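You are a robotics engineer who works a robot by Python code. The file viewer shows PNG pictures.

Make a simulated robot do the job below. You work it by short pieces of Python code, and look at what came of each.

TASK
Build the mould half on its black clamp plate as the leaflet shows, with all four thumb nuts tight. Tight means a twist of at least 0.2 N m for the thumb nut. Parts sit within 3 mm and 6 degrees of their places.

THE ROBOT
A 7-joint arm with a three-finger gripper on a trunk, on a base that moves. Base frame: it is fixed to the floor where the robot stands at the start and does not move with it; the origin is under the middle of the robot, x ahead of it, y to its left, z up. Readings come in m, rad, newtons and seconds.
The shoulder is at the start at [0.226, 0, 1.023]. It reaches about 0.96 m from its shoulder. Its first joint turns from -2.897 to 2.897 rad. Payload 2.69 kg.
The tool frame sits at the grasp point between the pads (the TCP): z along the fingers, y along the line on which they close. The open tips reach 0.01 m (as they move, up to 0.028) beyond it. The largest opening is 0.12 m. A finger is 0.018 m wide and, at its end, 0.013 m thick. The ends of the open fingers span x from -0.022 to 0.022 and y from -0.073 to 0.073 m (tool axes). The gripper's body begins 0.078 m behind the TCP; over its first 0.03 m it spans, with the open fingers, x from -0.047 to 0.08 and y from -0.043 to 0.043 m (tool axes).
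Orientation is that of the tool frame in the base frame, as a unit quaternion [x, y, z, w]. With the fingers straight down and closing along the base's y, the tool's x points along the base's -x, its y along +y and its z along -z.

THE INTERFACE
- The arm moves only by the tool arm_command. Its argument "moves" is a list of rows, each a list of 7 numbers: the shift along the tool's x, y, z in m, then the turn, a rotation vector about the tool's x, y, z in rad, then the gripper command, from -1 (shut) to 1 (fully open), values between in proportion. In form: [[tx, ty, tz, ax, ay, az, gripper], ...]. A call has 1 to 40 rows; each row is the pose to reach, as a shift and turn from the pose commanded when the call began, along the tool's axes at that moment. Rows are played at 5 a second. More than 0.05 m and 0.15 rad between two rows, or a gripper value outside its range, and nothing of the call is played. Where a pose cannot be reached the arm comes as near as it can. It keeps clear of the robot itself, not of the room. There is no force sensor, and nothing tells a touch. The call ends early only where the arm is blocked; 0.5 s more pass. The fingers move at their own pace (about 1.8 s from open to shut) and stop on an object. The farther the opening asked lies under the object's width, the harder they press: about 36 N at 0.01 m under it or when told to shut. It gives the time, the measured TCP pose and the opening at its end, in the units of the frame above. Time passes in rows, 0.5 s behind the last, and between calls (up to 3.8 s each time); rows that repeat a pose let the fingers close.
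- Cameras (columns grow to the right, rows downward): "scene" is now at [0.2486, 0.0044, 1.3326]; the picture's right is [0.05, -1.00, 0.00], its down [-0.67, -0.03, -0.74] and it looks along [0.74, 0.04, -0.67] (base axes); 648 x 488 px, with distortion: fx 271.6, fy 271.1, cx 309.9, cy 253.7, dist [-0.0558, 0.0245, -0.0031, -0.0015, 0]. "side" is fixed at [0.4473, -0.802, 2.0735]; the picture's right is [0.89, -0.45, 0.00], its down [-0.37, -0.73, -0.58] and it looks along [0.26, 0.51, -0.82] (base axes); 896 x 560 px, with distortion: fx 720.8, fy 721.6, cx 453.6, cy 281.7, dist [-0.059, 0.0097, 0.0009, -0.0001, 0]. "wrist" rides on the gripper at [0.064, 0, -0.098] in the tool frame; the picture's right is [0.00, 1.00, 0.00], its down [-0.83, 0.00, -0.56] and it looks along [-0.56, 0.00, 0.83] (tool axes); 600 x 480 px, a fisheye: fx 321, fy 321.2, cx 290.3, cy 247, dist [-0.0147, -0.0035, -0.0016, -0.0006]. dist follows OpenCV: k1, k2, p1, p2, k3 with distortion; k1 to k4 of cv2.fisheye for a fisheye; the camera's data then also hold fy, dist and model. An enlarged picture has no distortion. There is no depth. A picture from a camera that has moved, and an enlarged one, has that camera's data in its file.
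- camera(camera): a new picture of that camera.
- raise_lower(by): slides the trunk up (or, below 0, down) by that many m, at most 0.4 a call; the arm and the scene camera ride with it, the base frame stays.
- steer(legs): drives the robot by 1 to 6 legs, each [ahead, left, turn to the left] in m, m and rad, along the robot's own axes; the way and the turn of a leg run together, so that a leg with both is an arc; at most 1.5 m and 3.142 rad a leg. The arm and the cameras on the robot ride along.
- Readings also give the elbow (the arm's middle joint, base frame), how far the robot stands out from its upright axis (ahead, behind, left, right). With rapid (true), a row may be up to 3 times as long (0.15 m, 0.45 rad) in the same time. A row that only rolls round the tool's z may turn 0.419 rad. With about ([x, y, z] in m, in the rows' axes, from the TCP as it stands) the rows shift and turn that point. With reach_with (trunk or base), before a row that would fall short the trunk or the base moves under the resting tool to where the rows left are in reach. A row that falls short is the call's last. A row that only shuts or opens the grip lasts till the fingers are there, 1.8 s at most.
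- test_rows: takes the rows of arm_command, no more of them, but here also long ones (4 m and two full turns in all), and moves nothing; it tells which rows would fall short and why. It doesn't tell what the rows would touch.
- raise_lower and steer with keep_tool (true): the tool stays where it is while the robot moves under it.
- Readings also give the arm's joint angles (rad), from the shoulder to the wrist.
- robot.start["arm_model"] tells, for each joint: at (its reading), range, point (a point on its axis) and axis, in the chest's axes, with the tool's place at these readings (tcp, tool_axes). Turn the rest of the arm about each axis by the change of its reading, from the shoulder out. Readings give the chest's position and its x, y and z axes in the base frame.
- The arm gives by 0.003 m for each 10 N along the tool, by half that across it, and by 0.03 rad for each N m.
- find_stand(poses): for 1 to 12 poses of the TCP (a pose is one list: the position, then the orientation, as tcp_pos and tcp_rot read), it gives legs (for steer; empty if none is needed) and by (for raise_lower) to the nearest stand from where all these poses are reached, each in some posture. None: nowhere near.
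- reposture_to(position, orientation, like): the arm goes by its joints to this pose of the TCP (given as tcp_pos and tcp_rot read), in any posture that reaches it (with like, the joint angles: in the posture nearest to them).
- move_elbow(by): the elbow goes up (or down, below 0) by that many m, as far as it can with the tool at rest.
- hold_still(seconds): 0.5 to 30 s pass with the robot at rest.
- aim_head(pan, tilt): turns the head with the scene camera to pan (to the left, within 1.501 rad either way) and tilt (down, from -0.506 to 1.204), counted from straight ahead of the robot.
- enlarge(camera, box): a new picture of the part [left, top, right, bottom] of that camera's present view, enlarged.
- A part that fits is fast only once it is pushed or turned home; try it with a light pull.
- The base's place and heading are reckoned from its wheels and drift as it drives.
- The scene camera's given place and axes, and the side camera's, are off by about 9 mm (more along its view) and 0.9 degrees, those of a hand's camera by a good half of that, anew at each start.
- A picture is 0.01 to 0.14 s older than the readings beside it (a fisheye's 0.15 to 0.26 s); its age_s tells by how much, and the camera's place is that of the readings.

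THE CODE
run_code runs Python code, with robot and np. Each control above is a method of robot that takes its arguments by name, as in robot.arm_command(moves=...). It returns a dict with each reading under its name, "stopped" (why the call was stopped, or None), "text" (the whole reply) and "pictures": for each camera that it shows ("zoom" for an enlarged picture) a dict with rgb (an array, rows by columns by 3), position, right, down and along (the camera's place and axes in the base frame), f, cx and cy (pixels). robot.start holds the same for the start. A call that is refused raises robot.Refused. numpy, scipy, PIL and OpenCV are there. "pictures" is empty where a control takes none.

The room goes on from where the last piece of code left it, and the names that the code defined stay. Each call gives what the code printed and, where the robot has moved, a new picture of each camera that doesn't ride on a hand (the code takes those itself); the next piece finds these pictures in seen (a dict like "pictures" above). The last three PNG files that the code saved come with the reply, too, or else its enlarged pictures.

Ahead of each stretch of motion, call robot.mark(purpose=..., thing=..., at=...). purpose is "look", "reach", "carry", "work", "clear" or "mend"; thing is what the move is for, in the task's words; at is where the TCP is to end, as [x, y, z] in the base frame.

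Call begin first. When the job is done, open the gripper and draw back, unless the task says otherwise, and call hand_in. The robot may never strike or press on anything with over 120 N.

Request:
begin()

```text
The code runs in /workdir/runs/start0.
clock: 0.0
tcp_pos: [0.5221, -0.1966, 1.1748]
tcp_rot: [-0.001, 1.0, 0.0, -0.002]
width: 0.1201
joint angles: [-0.517, 2.136, 0.925, 1.716, 0.838, 2.011, 1.578]
elbow: [0.4931, 0.1197, 1.2336]
trunk travel left (down, up): [-0.6, 0.013]
robot x, y, heading: [-0.0012, -0.0, -0.003]
stands out: [0.584, 0.306, 0.306, 0.306]
chest position: [0.1266, -0.0001, 1.0235]
chest axes: [[1.0, 0.0, 0.0], [0.0, 1.0, 0.0], [0.0, 0.0, 1.0]]
head pan, tilt: [0.047, 0.74]
at 0 s; pictures: scene, side
```

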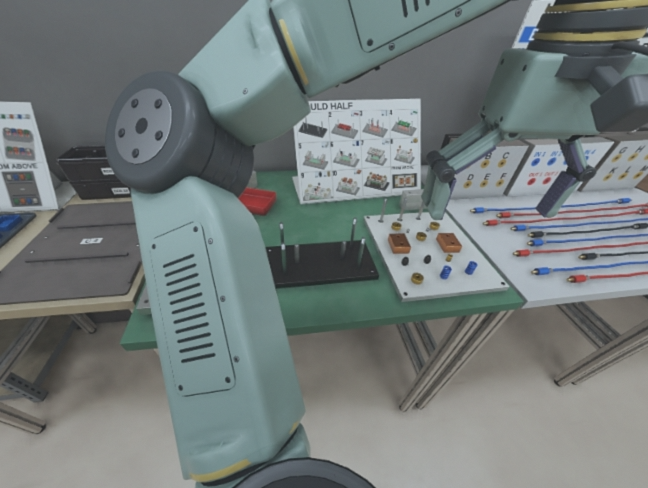

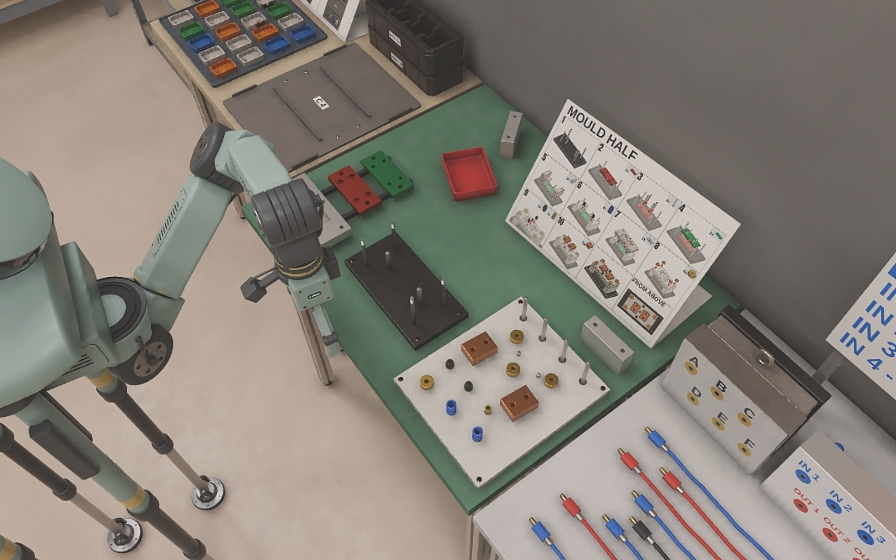

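```python
from PIL import Image
print({k:v for k,v in robot.start.items() if k not in ('pictures','text')})
def sv(p,name,s=1):
    im=Image.fromarray(p['rgb'] if isinstance(p,dict) else p)
    if s!=1: im=im.resize((int(im.width*s),int(im.height*s)),Image.LANCZOS)
    im.save(name)
r=robot.enlarge(camera='scene',box=[290,90,430,210]); sv(r['pictures']['zoom'],'a.png'); print(r['text']); print({k:v for k,v in r['pictures']['zoom'].items() if k!='rgb'})
r=robot.enlarge(camera='side',box=[495,90,750,350]); sv(r['pictures']['zoom'],'b.png'); print(r['pictures']['zoom']['rgb'].shape)
```

```text
{'stopped': None, 'clock': 0.0, 'tcp_pos': [0.5221, -0.1966, 1.1748], 'tcp_rot': [-0.001, 1.0, 0.0, -0.002], 'width': 0.1201, 'joint angles': [-0.517, 2.136, 0.925, 1.716, 0.838, 2.011, 1.578], 'elbow': [0.4931, 0.1197, 1.2336], 'trunk travel left (down, up)': [-0.6, 0.013], 'robot x, y, heading': [-0.0012, -0.0, -0.003], 'stands out': [0.584, 0.306, 0.306, 0.306], 'chest position': [0.1266, -0.0001, 1.0235], 'chest axes': [[1.0, 0.0, 0.0], [0.0, 1.0, 0.0], [0.0, 0.0, 1.0]], 'head pan, tilt': [0.047, 0.74], 'arm_model': {'at': [-0.51714, 2.13698, 0.92502, 1.71514, 0.83846, 2.00992, 1.5776], 'range': [[-2.86234, 2.86234], [-1.15192, 2.16421], [-2.56563, 2.56563], [0.03491, 2.56563], [-2.86234, 2.86234], [-2.00713, 2.00713], [-3.00197, 3.00197]], 'point': [[0.1, 0.0, 0.1], [0.1, 0.0, 0.0], [0.1792, 0.0451, 0.0579], [0.3681, 0.1201, 0.2111], [0.3952, 0.0261, 0.2814], [0.397, -0.1955, 0.3855], [0.3969, -0.1955, 0.3155]], 'axis': [[0.0, 0.0, -1.0], [0.4944, -0.8692, 0.0], [0.7335, 0.4173, 0.5365], [0.67, -0.3112, -0.674], [0.0076, -0.9049, 0.4255], [1.0, 0.0077, -0.0015], [-0.0015, -0.0003, -1.0]], 'slides': [False, False, False, False, False, False, False], 'tcp': [0.3967, -0.1955, 0.1501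], 'tool_axes': [[-1.0, -0.001, 0.0015], [-0.001, 1.0, -0.0003], [-0.0015, -0.0003, -1.0]]}}
3.95 times; it has an f, cx and cy of its own
{'position': array([0.2486, 0.0044, 1.3326]), 'right': array([ 0.0479, -0.9989,  0.    ]), 'down': array([-0.6739, -0.0323, -0.7381]), 'along': array([ 0.7373,  0.0353, -0.6747]), 'f': 1073.2, 'cx': 120.3, 'cy': 660.3, 'age_s': 0.024}
(563, 896, 3)
at 0 s; pictures: a.png, b.png
```

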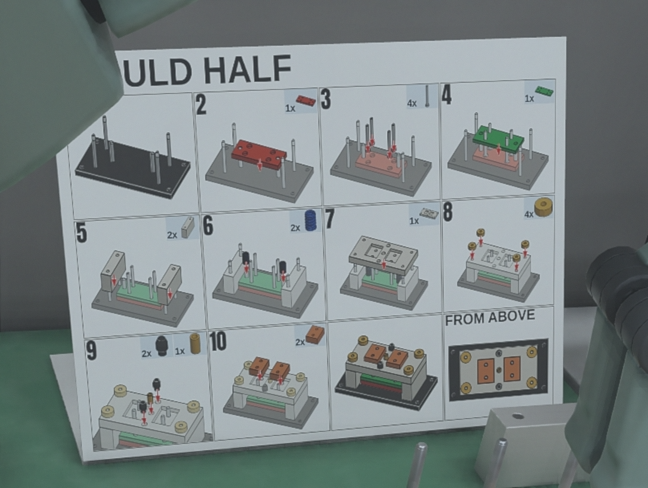

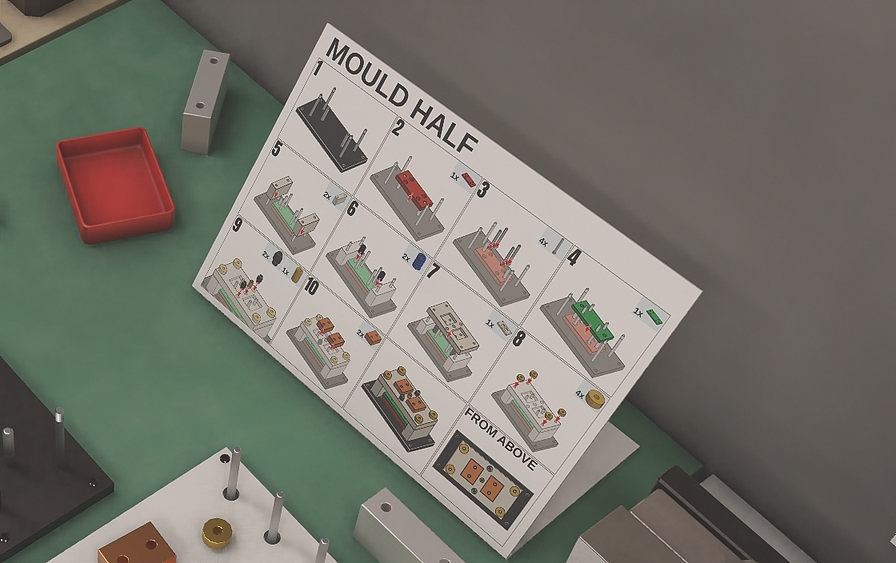

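```python
def zoom(cam,box):
    return robot.enlarge(camera=cam,box=list(box))['pictures']['zoom']
z=zoom('scene',[295,108,365,160]); sv(z,'a.png',2)
z=zoom('scene',[355,104,425,156]); sv(z,'b.png',2)
z=zoom('scene',[298,140,368,204]); sv(z,'c.png',2)
```

```text
at 0 s; pictures: a.png, b.png, c.png
```

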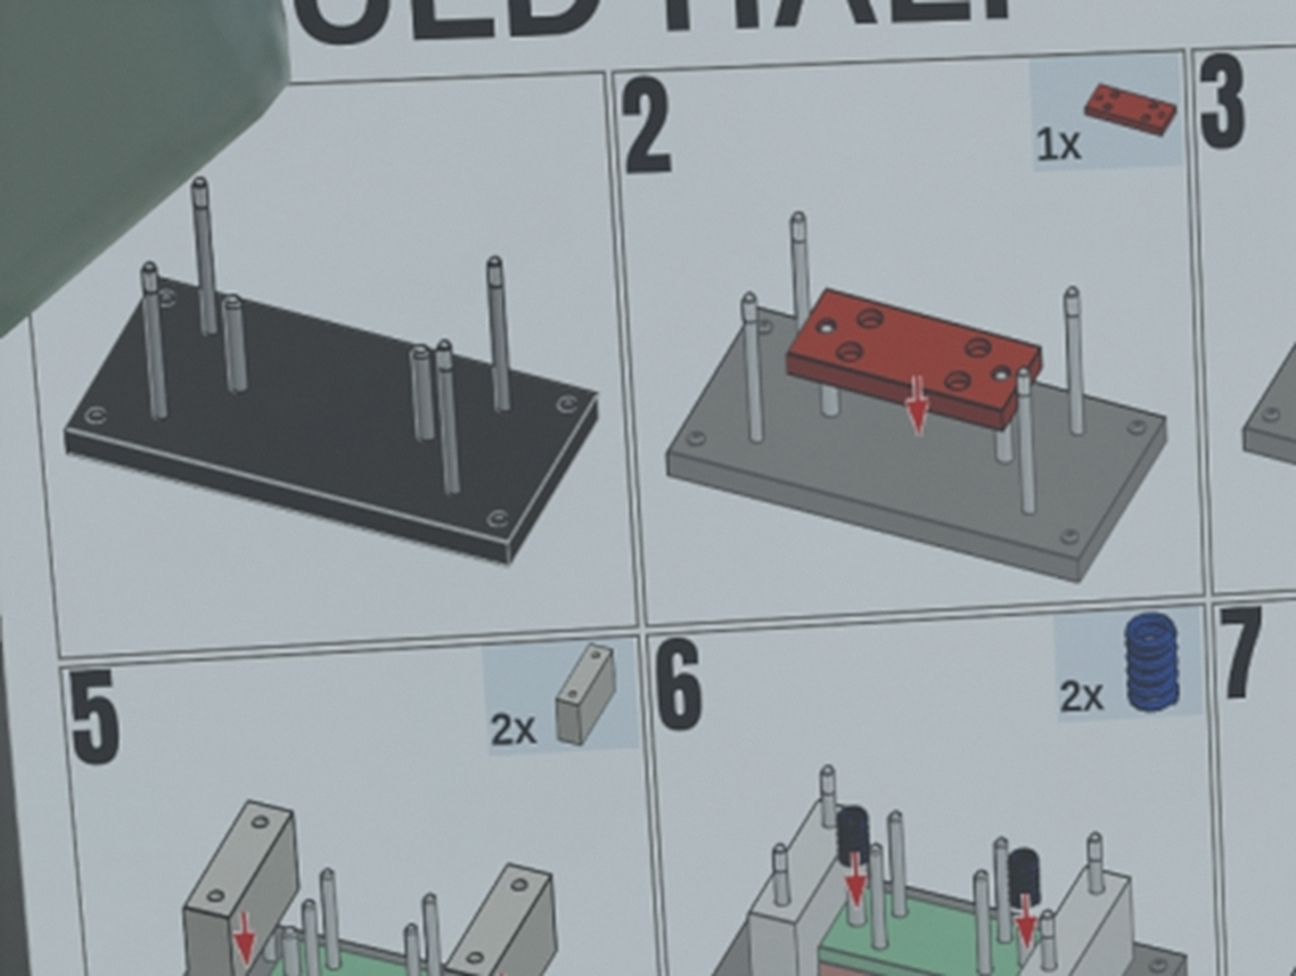

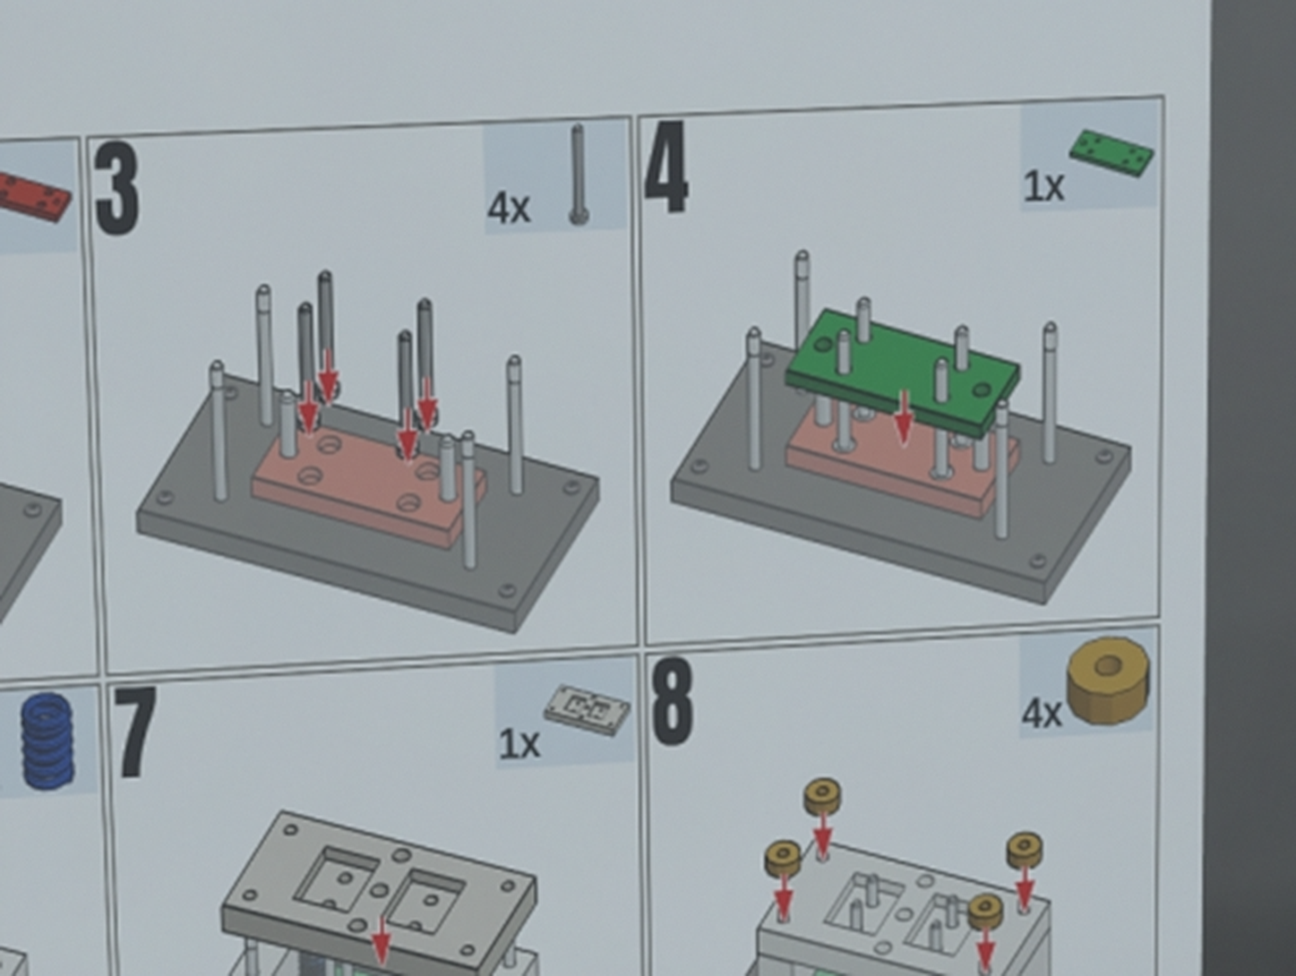

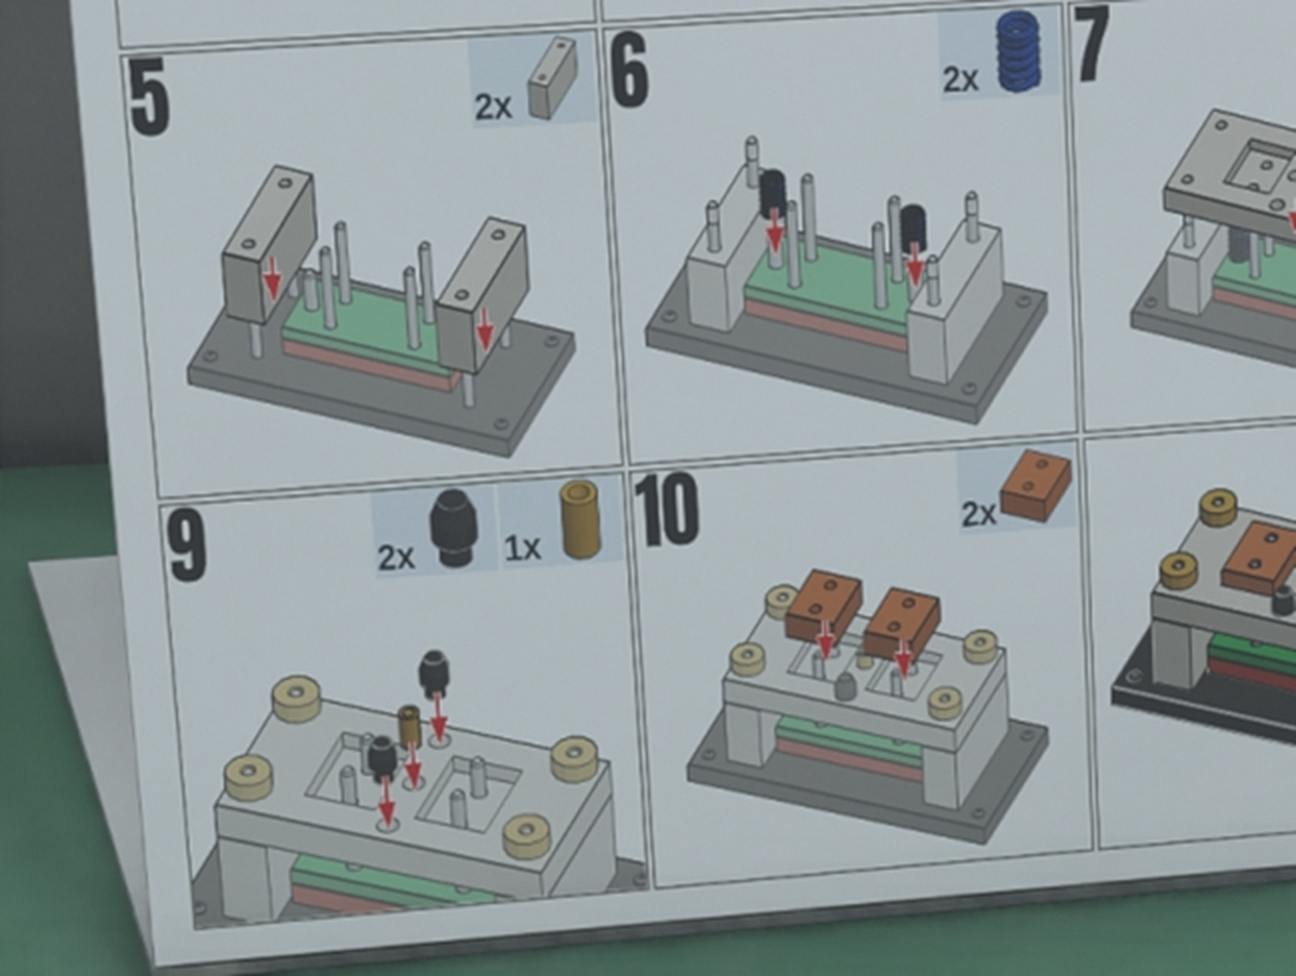

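```python
z=zoom('scene',[355,136,425,200]); sv(z,'a.png',2)
z=zoom('side',[380,280,640,500]); sv(z,'b.png',1.5)
z=zoom('side',[290,100,540,360]); sv(z,'c.png',1.5)
```

```text
at 0 s; pictures: a.png, b.png, c.png
```

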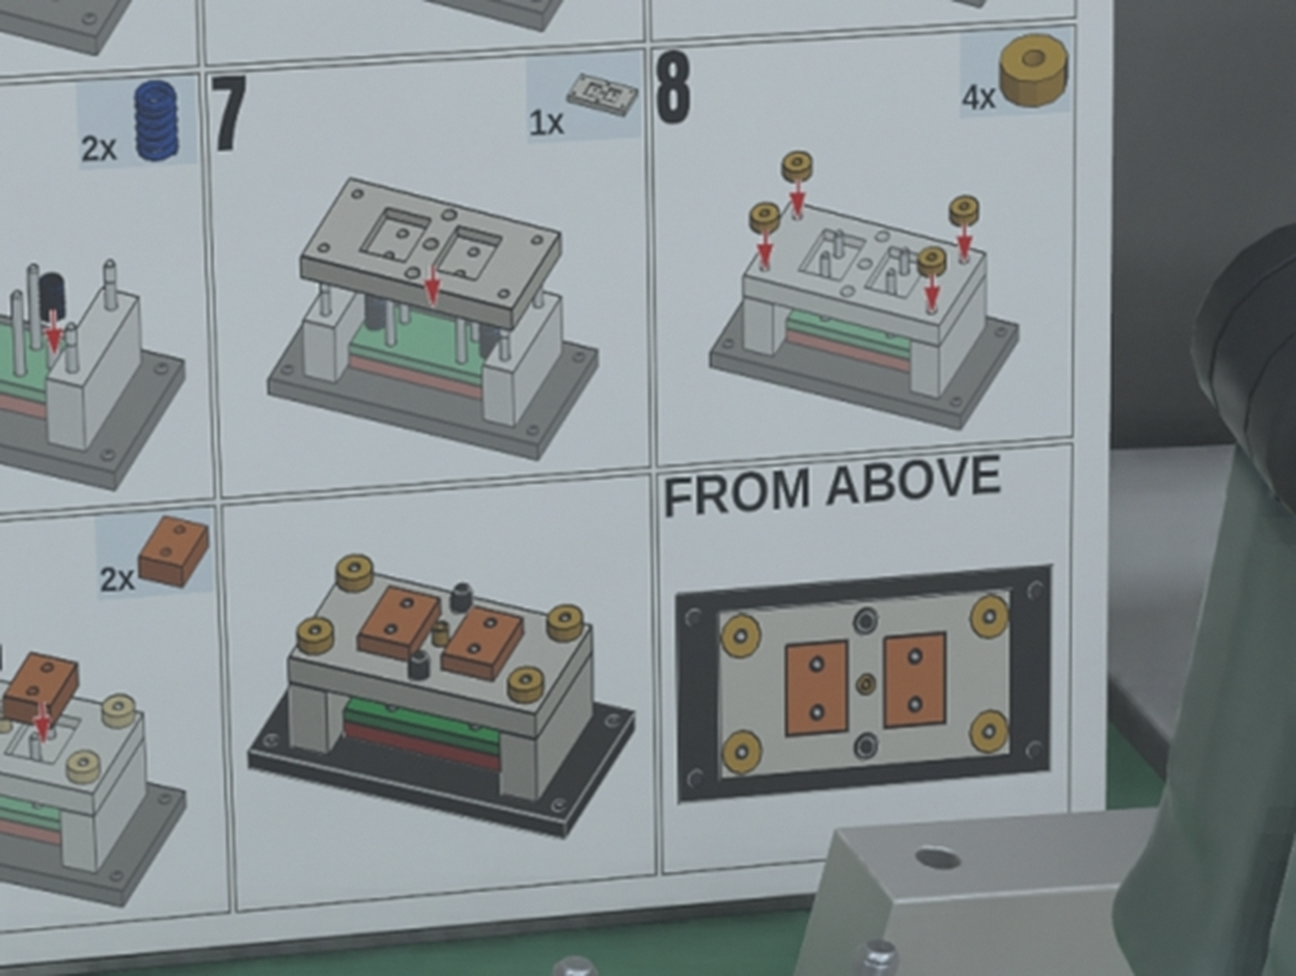

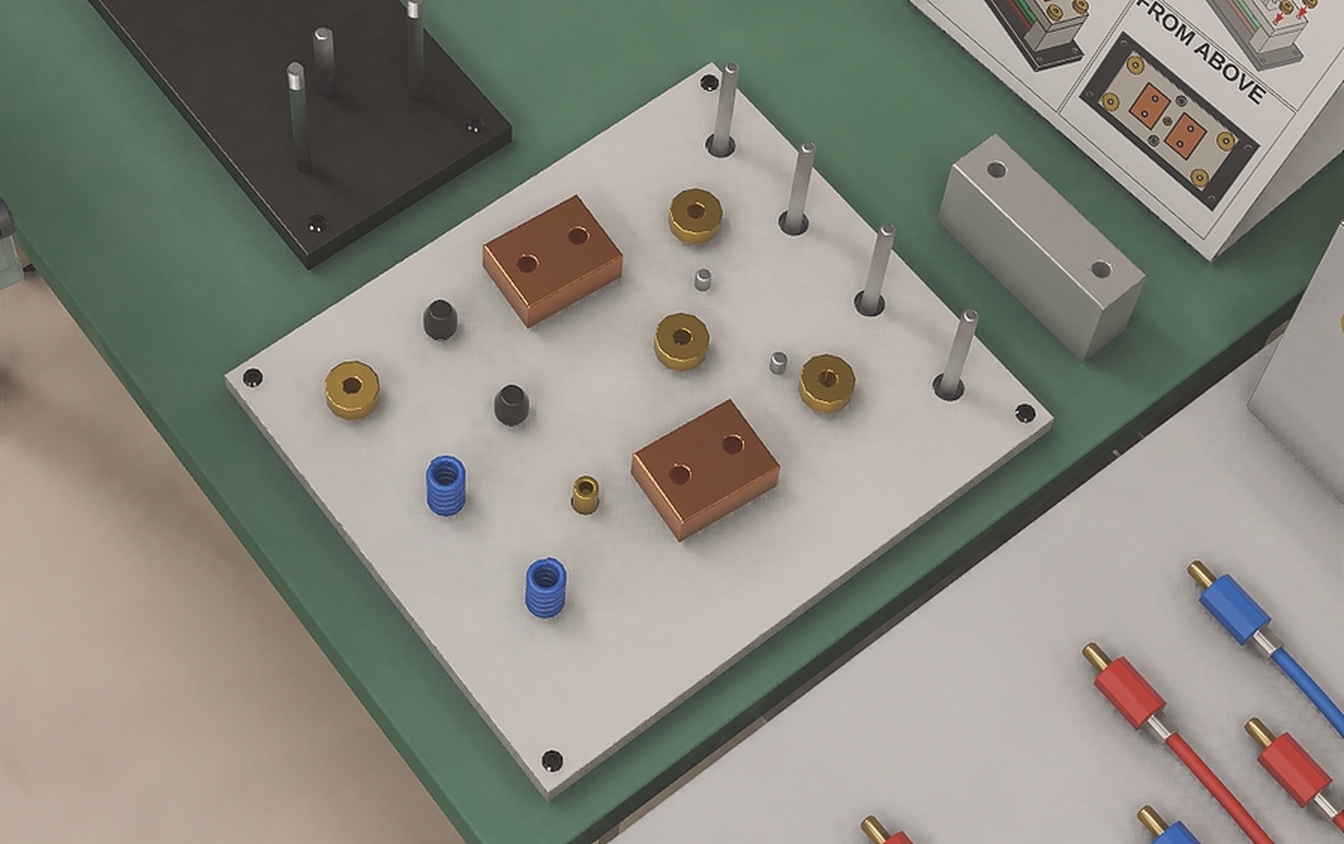

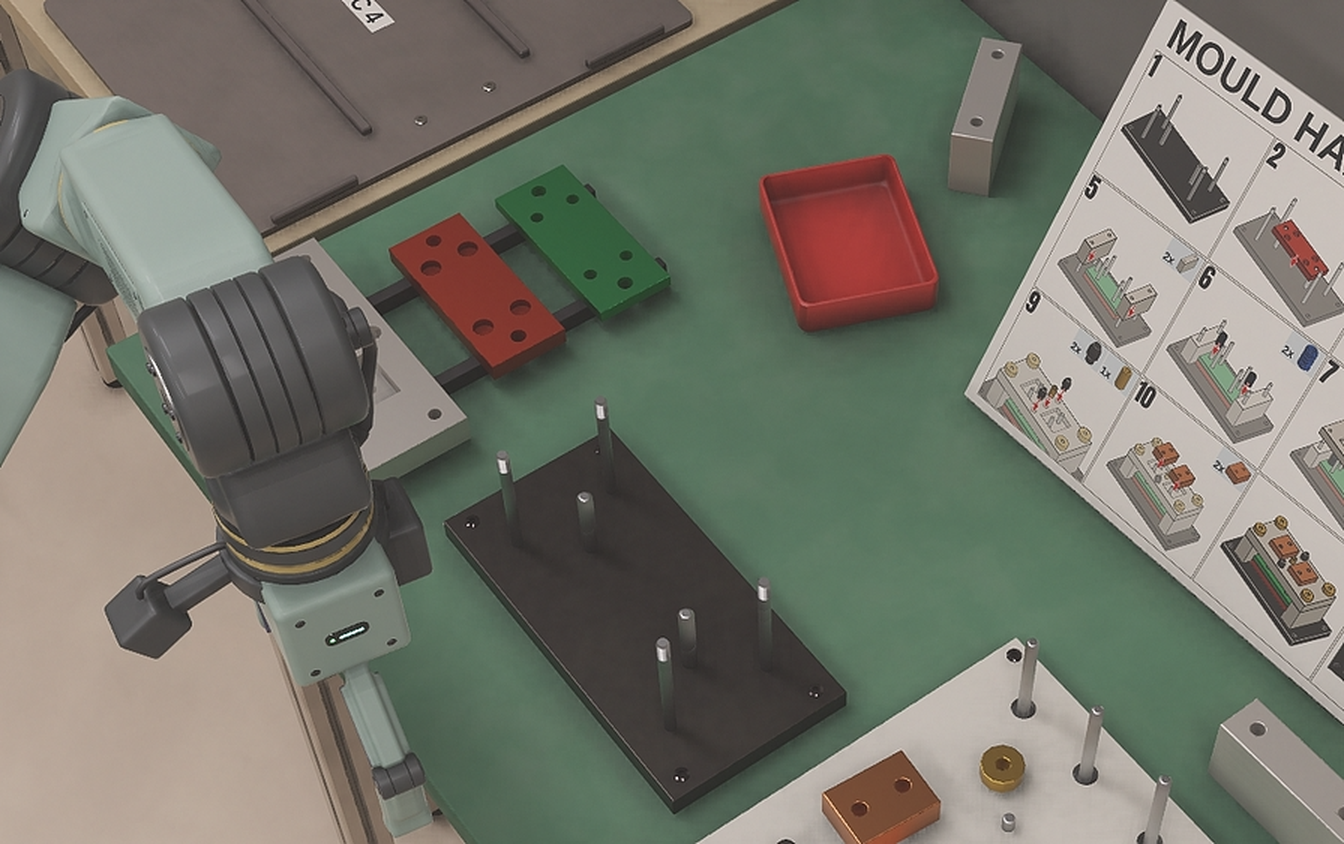

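```python
r=robot.camera(camera='wrist'); w0=r['pictures']['wrist']; sv(w0,'a.png',2); print({k:v for k,v in w0.items() if k!='rgb'}); print(r['text'])
z=zoom('scene',[355,190,520,310]); sv(z,'b.png',2)
z=zoom('scene',[255,205,385,300]); sv(z,'c.png',2)
```

```text
{'position': array([ 0.4583, -0.1952,  1.2704]), 'right': array([-4.4e-03,  1.0e+00, -6.0e-04]), 'down': array([0.8326, 0.0041, 0.5539]), 'along': array([ 0.5539,  0.0019, -0.8326]), 'f': 321.0, 'cx': 290.3, 'cy': 247.0, 'fy': 321.2, 'dist': array([-0.0147, -0.0035, -0.0016, -0.0006]), 'model': 'fisheye', 'age_s': 0.221}
taken
at 0 s; pictures: a.png, b.png, c.png
```

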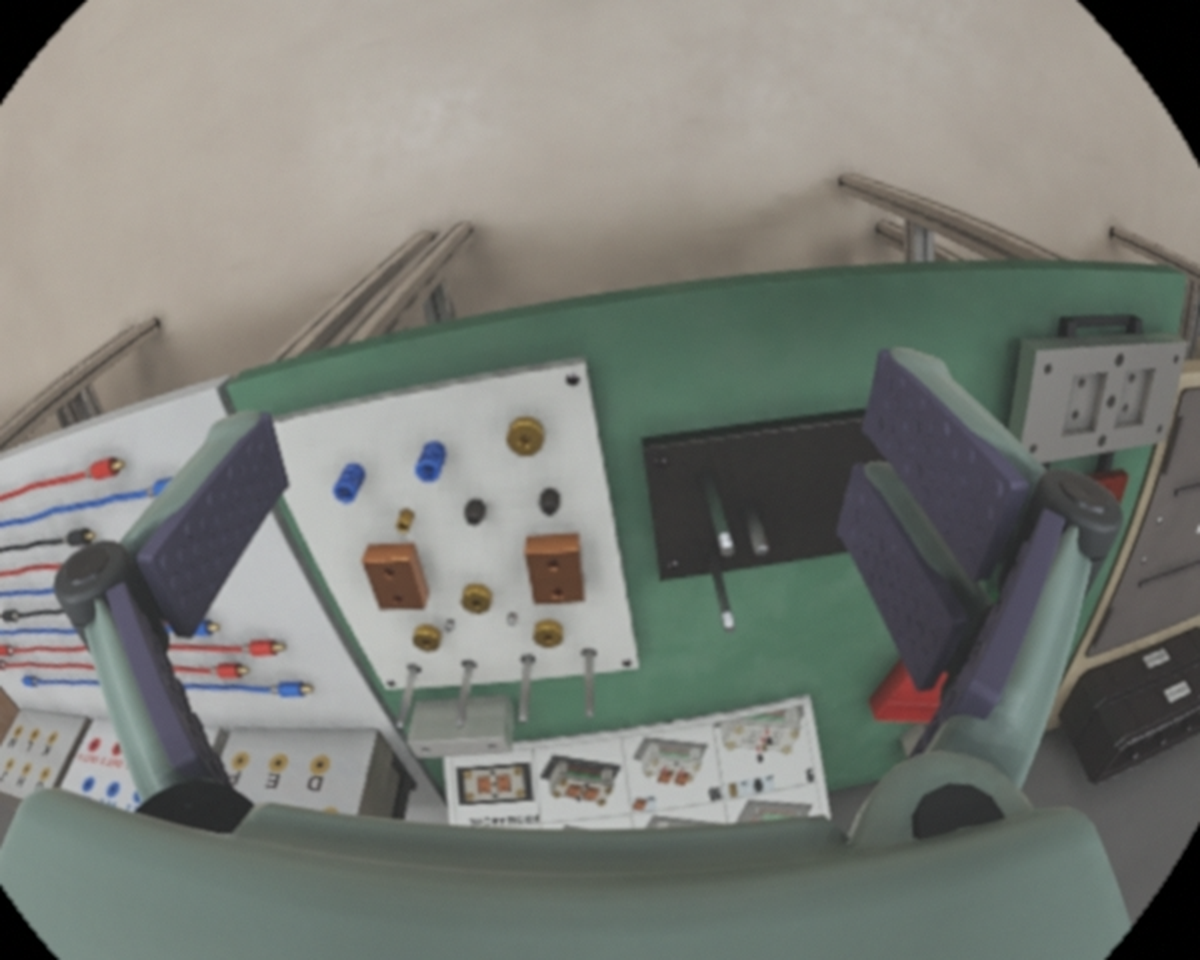

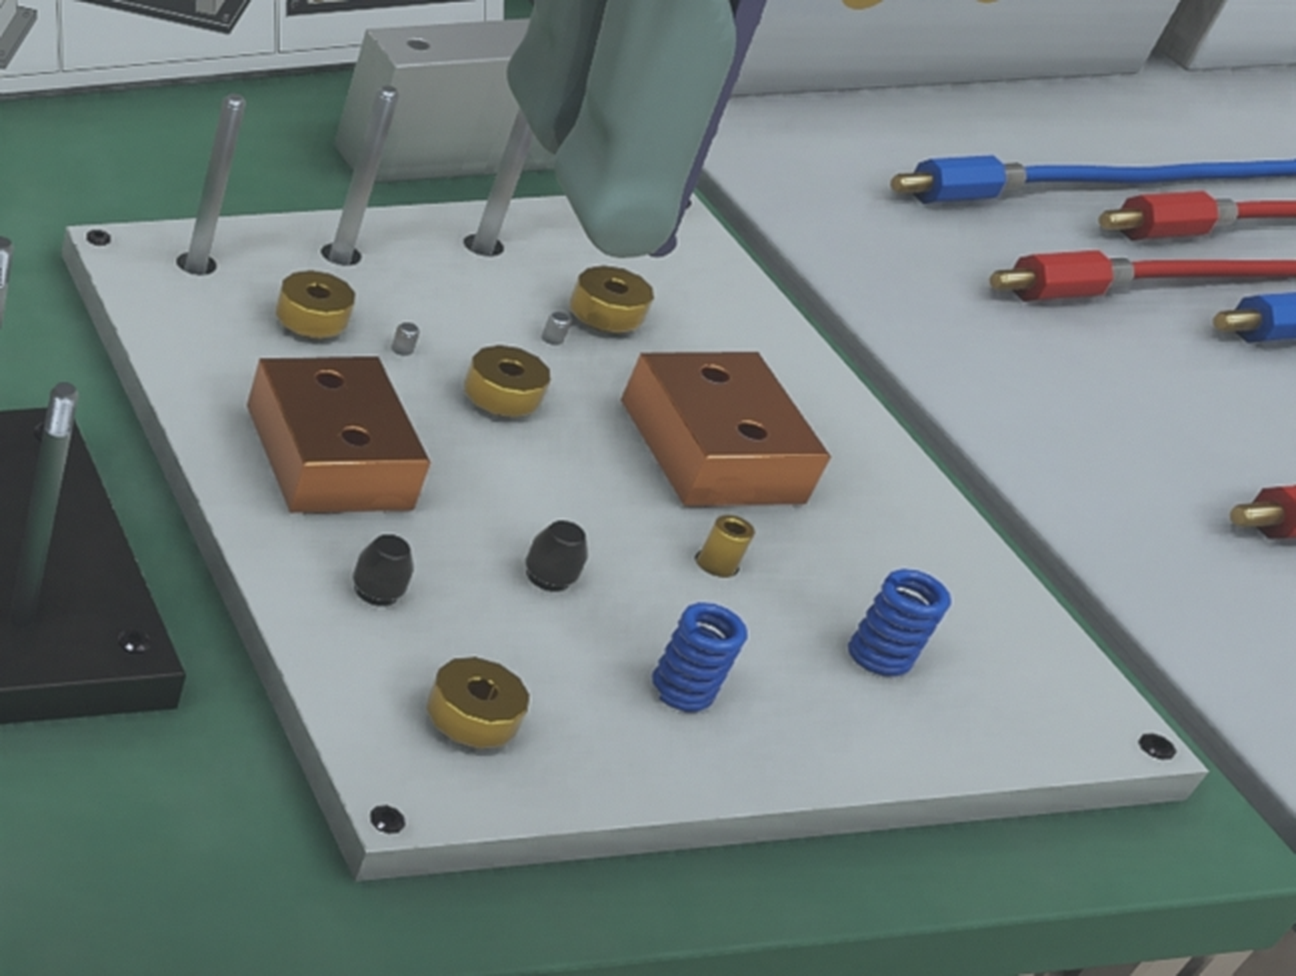

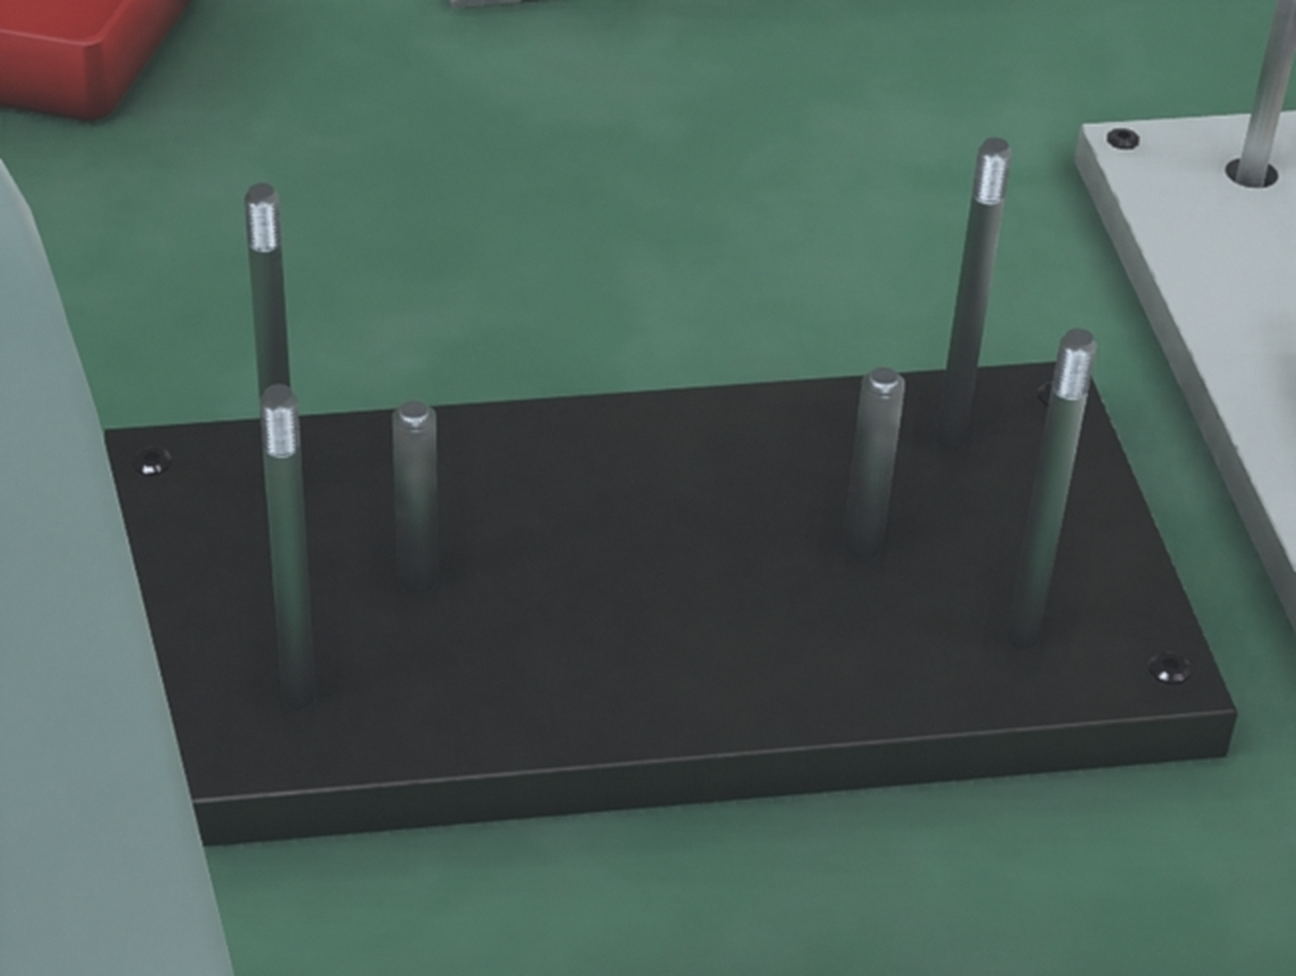

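```python
import cv2, pickle, os, json
from PIL import ImageDraw, ImageFont
from scipy.spatial.transform import Rotation as Rot
from scipy.optimize import least_squares
np.set_printoptions(precision=4,suppress=True,linewidth=160)
r=robot.enlarge(camera='wrist',box=[130,170,330,360]); 
print(r.keys()); print(r['text'])
p=r['pictures']['zoom']; print({k:v for k,v in p.items() if k!='rgb'}, p['rgb'].shape)
sv(p,'a.png',2)
r=robot.enlarge(camera='wrist',box=[500,140,600,260]); 
p=r['pictures']['zoom']; print(r['text']); print({k:v for k,v in p.items() if k!='rgb'}, p['rgb'].shape)
sv(p,'b.png',2)
print(robot.start['pictures']['scene'].keys()); print(os.listdir('.'))
print([m for m in dir(robot) if not m.startswith('_')])
```

```text
dict_keys(['stopped', 'text', '2.64 times; it has an f, cx and cy of its own', 'pictures'])
2.64 times; it has an f, cx and cy of its own
{'position': array([ 0.4583, -0.1952,  1.2704]), 'right': array([-0.0044,  1.    , -0.0006]), 'down': array([0.8326, 0.0041, 0.5539]), 'along': array([ 0.5539,  0.0019, -0.8326]), 'f': 848.9, 'cx': 489.4, 'cy': 241.6, 'age_s': 0.221} (600, 600, 3)
2.19 times; it has an f, cx and cy of its own
{'position': array([ 0.4583, -0.1952,  1.2704]), 'right': array([-0.0044,  1.    , -0.0006]), 'down': array([0.8326, 0.0041, 0.5539]), 'along': array([ 0.5539,  0.0019, -0.8326]), 'f': 701.6, 'cx': -542.8, 'cy': 474.9, 'age_s': 0.221} (600, 600, 3)
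dict_keys(['position', 'right', 'down', 'along', 'f', 'cx', 'cy', 'fy', 'dist', 'model', 'age_s', 'rgb'])
['now.json', '.link', '.new', 'a.png', '.mark', 'c.png', '.shown', 'printed.txt', 'pics', 'b.png']
['Refused', 'start']
at 0 s; pictures: a.png, b.png
```

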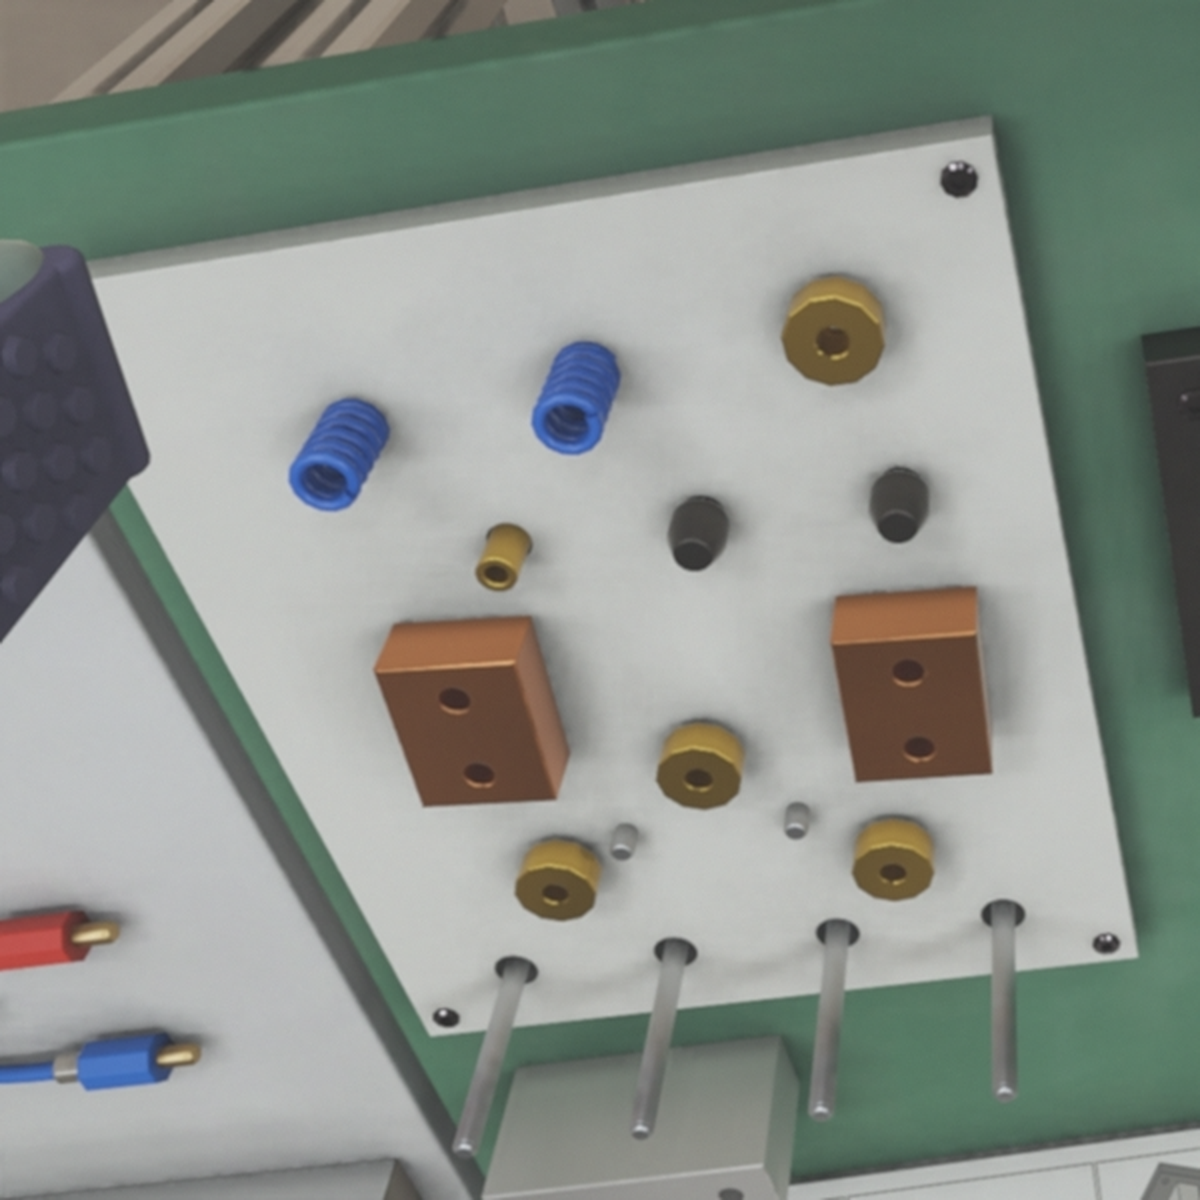

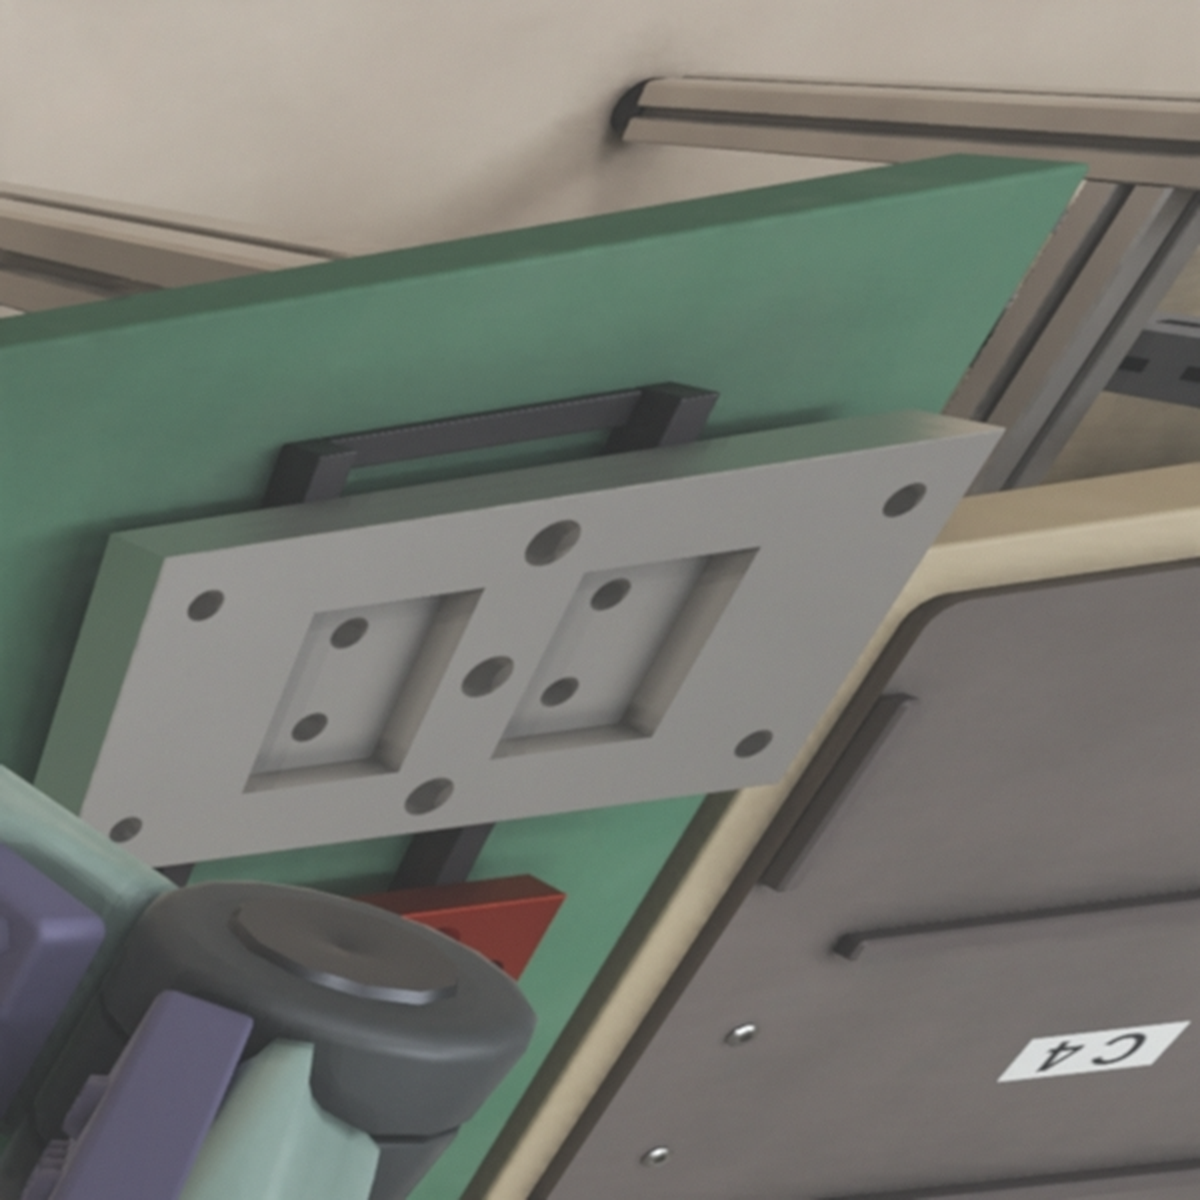

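```python
lib=r'''
import numpy as np, cv2, pickle
from PIL import Image, ImageDraw, ImageFont
from scipy.spatial.transform import Rotation as Rot
from scipy.optimize import least_squares
INTR={'scene':dict(fx=271.6,fy=271.1,cx=309.9,cy=253.7,dist=np.array([-0.0558,0.0245,-0.0031,-0.0015,0]),W=648,H=488),
'side':dict(fx=720.8,fy=721.6,cx=453.6,cy=281.7,dist=np.array([-0.059,0.0097,0.0009,-0.0001,0]),W=896,H=560),
'wrist':dict(fx=321,fy=321.2,cx=290.3,cy=247,dist=np.array([-0.0147,-0.0035,-0.0016,-0.0006]),W=600,H=480)}
def orth(M):
    u,s,vt=np.linalg.svd(M); return u@vt
def rawpose(v):
    return orth(np.stack([v['right'],v['down'],v['along']],1)), np.array(v['position'],float)
def pose(v,corr=None):
    R,t=rawpose(v)
    c=(CORR if corr is None else corr).get(v['cam'],np.zeros(6))
    t=t+R@c[:3]; R=R@Rot.from_rotvec(c[3:6]).as_matrix()
    s=(CORR if corr is None else corr).get(v.get('st'))
    if s is not None:
        t=t+s[:3]; R=Rot.from_rotvec(s[3:6]).as_matrix()@R
    return R,t
def proj(v,P,corr=None):
    R,t=pose(v,corr); Q=(np.asarray(P,float)-t)@R
    return np.stack([v['f']*Q[...,0]/Q[...,2]+v['cx'],v['f']*Q[...,1]/Q[...,2]+v['cy']],-1)
def projfull(v,P):
    R,t=pose(v); Q=(np.asarray(P,float).reshape(-1,3)-t)@R; I=INTR[v['cam']]
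    K=np.array([[I['fx'],0,I['cx']],[0,I['fy'],I['cy']],[0,0,1.]])
    if v['cam']=='wrist': uv,_=cv2.fisheye.projectPoints(Q.reshape(-1,1,3),np.zeros(3),np.zeros(3),K,I['dist'])
    else: uv,_=cv2.projectPoints(Q,np.zeros(3),np.zeros(3),K,I['dist'])
    return uv.reshape(-1,2)
def ray(v,uv,corr=None):
    R,t=pose(v,corr); d=R@np.array([(uv[0]-v['cx'])/v['f'],(uv[1]-v['cy'])/v['f'],1.]); return t,d/np.linalg.norm(d)
def onz(v,uv,z):
    t,d=ray(v,uv); return t+d*(z-t[2])/d[2]
def tri(obs):
    A=np.zeros((3,3));b=np.zeros(3);rs=[ray(v,uv) for v,uv in obs]
    for t,d in rs:
        M=np.eye(3)-np.outer(d,d);A+=M;b+=M@t
    P=np.linalg.solve(A,b)
    return P,[float(np.linalg.norm(np.cross(P-t,d))) for t,d in rs]
def sv(p,name,s=1):
    im=Image.fromarray(p['rgb'] if isinstance(p,dict) else p) if not isinstance(p,Image.Image) else p
    if s!=1: im=im.resize((int(im.width*s),int(im.height*s)),Image.BICUBIC)
    im.save(name)
'''
exec(lib); CORR={}
VIEWS=[]
STN={'n':0}
def zoom(cam,box):
    I=INTR[cam]
    box=[int(round(max(0,box[0]))),int(round(max(0,box[1]))),int(round(min(I['W'],box[2]))),int(round(min(I['H'],box[3])))]
    p=dict(robot.enlarge(camera=cam,box=box)['pictures']['zoom']); p['cam']=cam; p['st']=(cam,STN['n']) if cam!='side' else ('side',0); p['id']=len(VIEWS); VIEWS.append(p); return p
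def full(cam):
    p=dict(robot.camera(camera=cam)['pictures'][cam]); p['cam']=cam; p['st']=(cam,STN['n']) if cam!='side' else ('side',0); return p
s_tray=zoom('scene',[355,190,520,310]); s_pl=zoom('scene',[255,205,385,300]); d_tray=zoom('side',[380,280,640,500]); d_pl=zoom('side',[290,100,540,360]); w_tray=zoom('wrist',[130,170,330,360])
def h(uv,s): return ((uv[0]+.5)/s-.5,(uv[1]+.5)/s-.5)
pts={'scrNL':[(s_tray,h((387,819),2)),(d_tray,h((253,377),1.5)),(w_tray,h((958,179),2))],
'scrFL':[(s_tray,h((98,237),2)),(d_tray,h((709,82),1.5)),(w_tray,h((1105,942),2))],
'scrNR':[(s_tray,h((1156,746),2)),(d_tray,h((552,761),1.5))],
'nut0':[(s_tray,h((482,688),2)),(d_tray,h((352,385),1.5)),(w_tray,h((833,342),2))],
'studNR':[(s_pl,h((1078,338),2)),(d_pl,h((663,643),1.5))],
'studFR':[(s_pl,h((995,146),2)),(d_pl,h((764,582),1.5))],
'studNL':[(s_pl,h((279,394),2)),(d_pl,h((503,456),1.5))],
'studFL':[(s_pl,h((261,191),2)),(d_pl,h((600,401),1.5))],
'gL':[(s_pl,h((414,409),2)),(d_pl,h((585,496),1.5))],
'gR':[(s_pl,h((883,376),2)),(d_pl,h((686,613),1.5))],
'bNR':[(s_pl,h((1169,668),2)),(d_pl,h((681,775),1.5))],
}
for k,o in pts.items(): print(k,*tri(o))
```

```text
scrNL [ 0.6435 -0.1955  0.855 ] [0.003536503057495619, 0.0031148177189567255, 0.006527873526913253]
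scrFL [ 0.9363 -0.1436  0.855 ] [0.00603454108869092, 0.00122838052332511, 0.005428655029137342]
scrNR [ 0.6848 -0.4329  0.8568] [0.0004914646390491282, 0.0004914646390492885]
nut0 [ 0.6829 -0.229   0.871 ] [0.0038312328153068654, 0.002329493165629493, 0.006062458125164553]
studNR [ 0.7212 -0.0937  0.9513] [0.0024743601407053654, 0.00247436014070518]
studFR [ 0.793 -0.081  0.952] [0.0032787314359253583, 0.0032787314359252902]
studNL [0.6938 0.0812 0.9488] [0.004787559469229988, 0.004787559469229755]
studFL [0.7647 0.0934 0.9511] [0.005521422760728127, 0.005521422760728035]
gL [0.7353 0.0569 0.9108] [0.00403576417389532, 0.004035764173895269]
gR [ 0.7526 -0.0551  0.9122] [0.0028679727780796254, 0.002867972778079561]
bNR [ 0.7126 -0.127   0.8565] [0.001652842191718556, 0.001652842191718498]
at 0 s; pictures: 017_zoom.png, 018_zoom.png, 019_zoom.png
```

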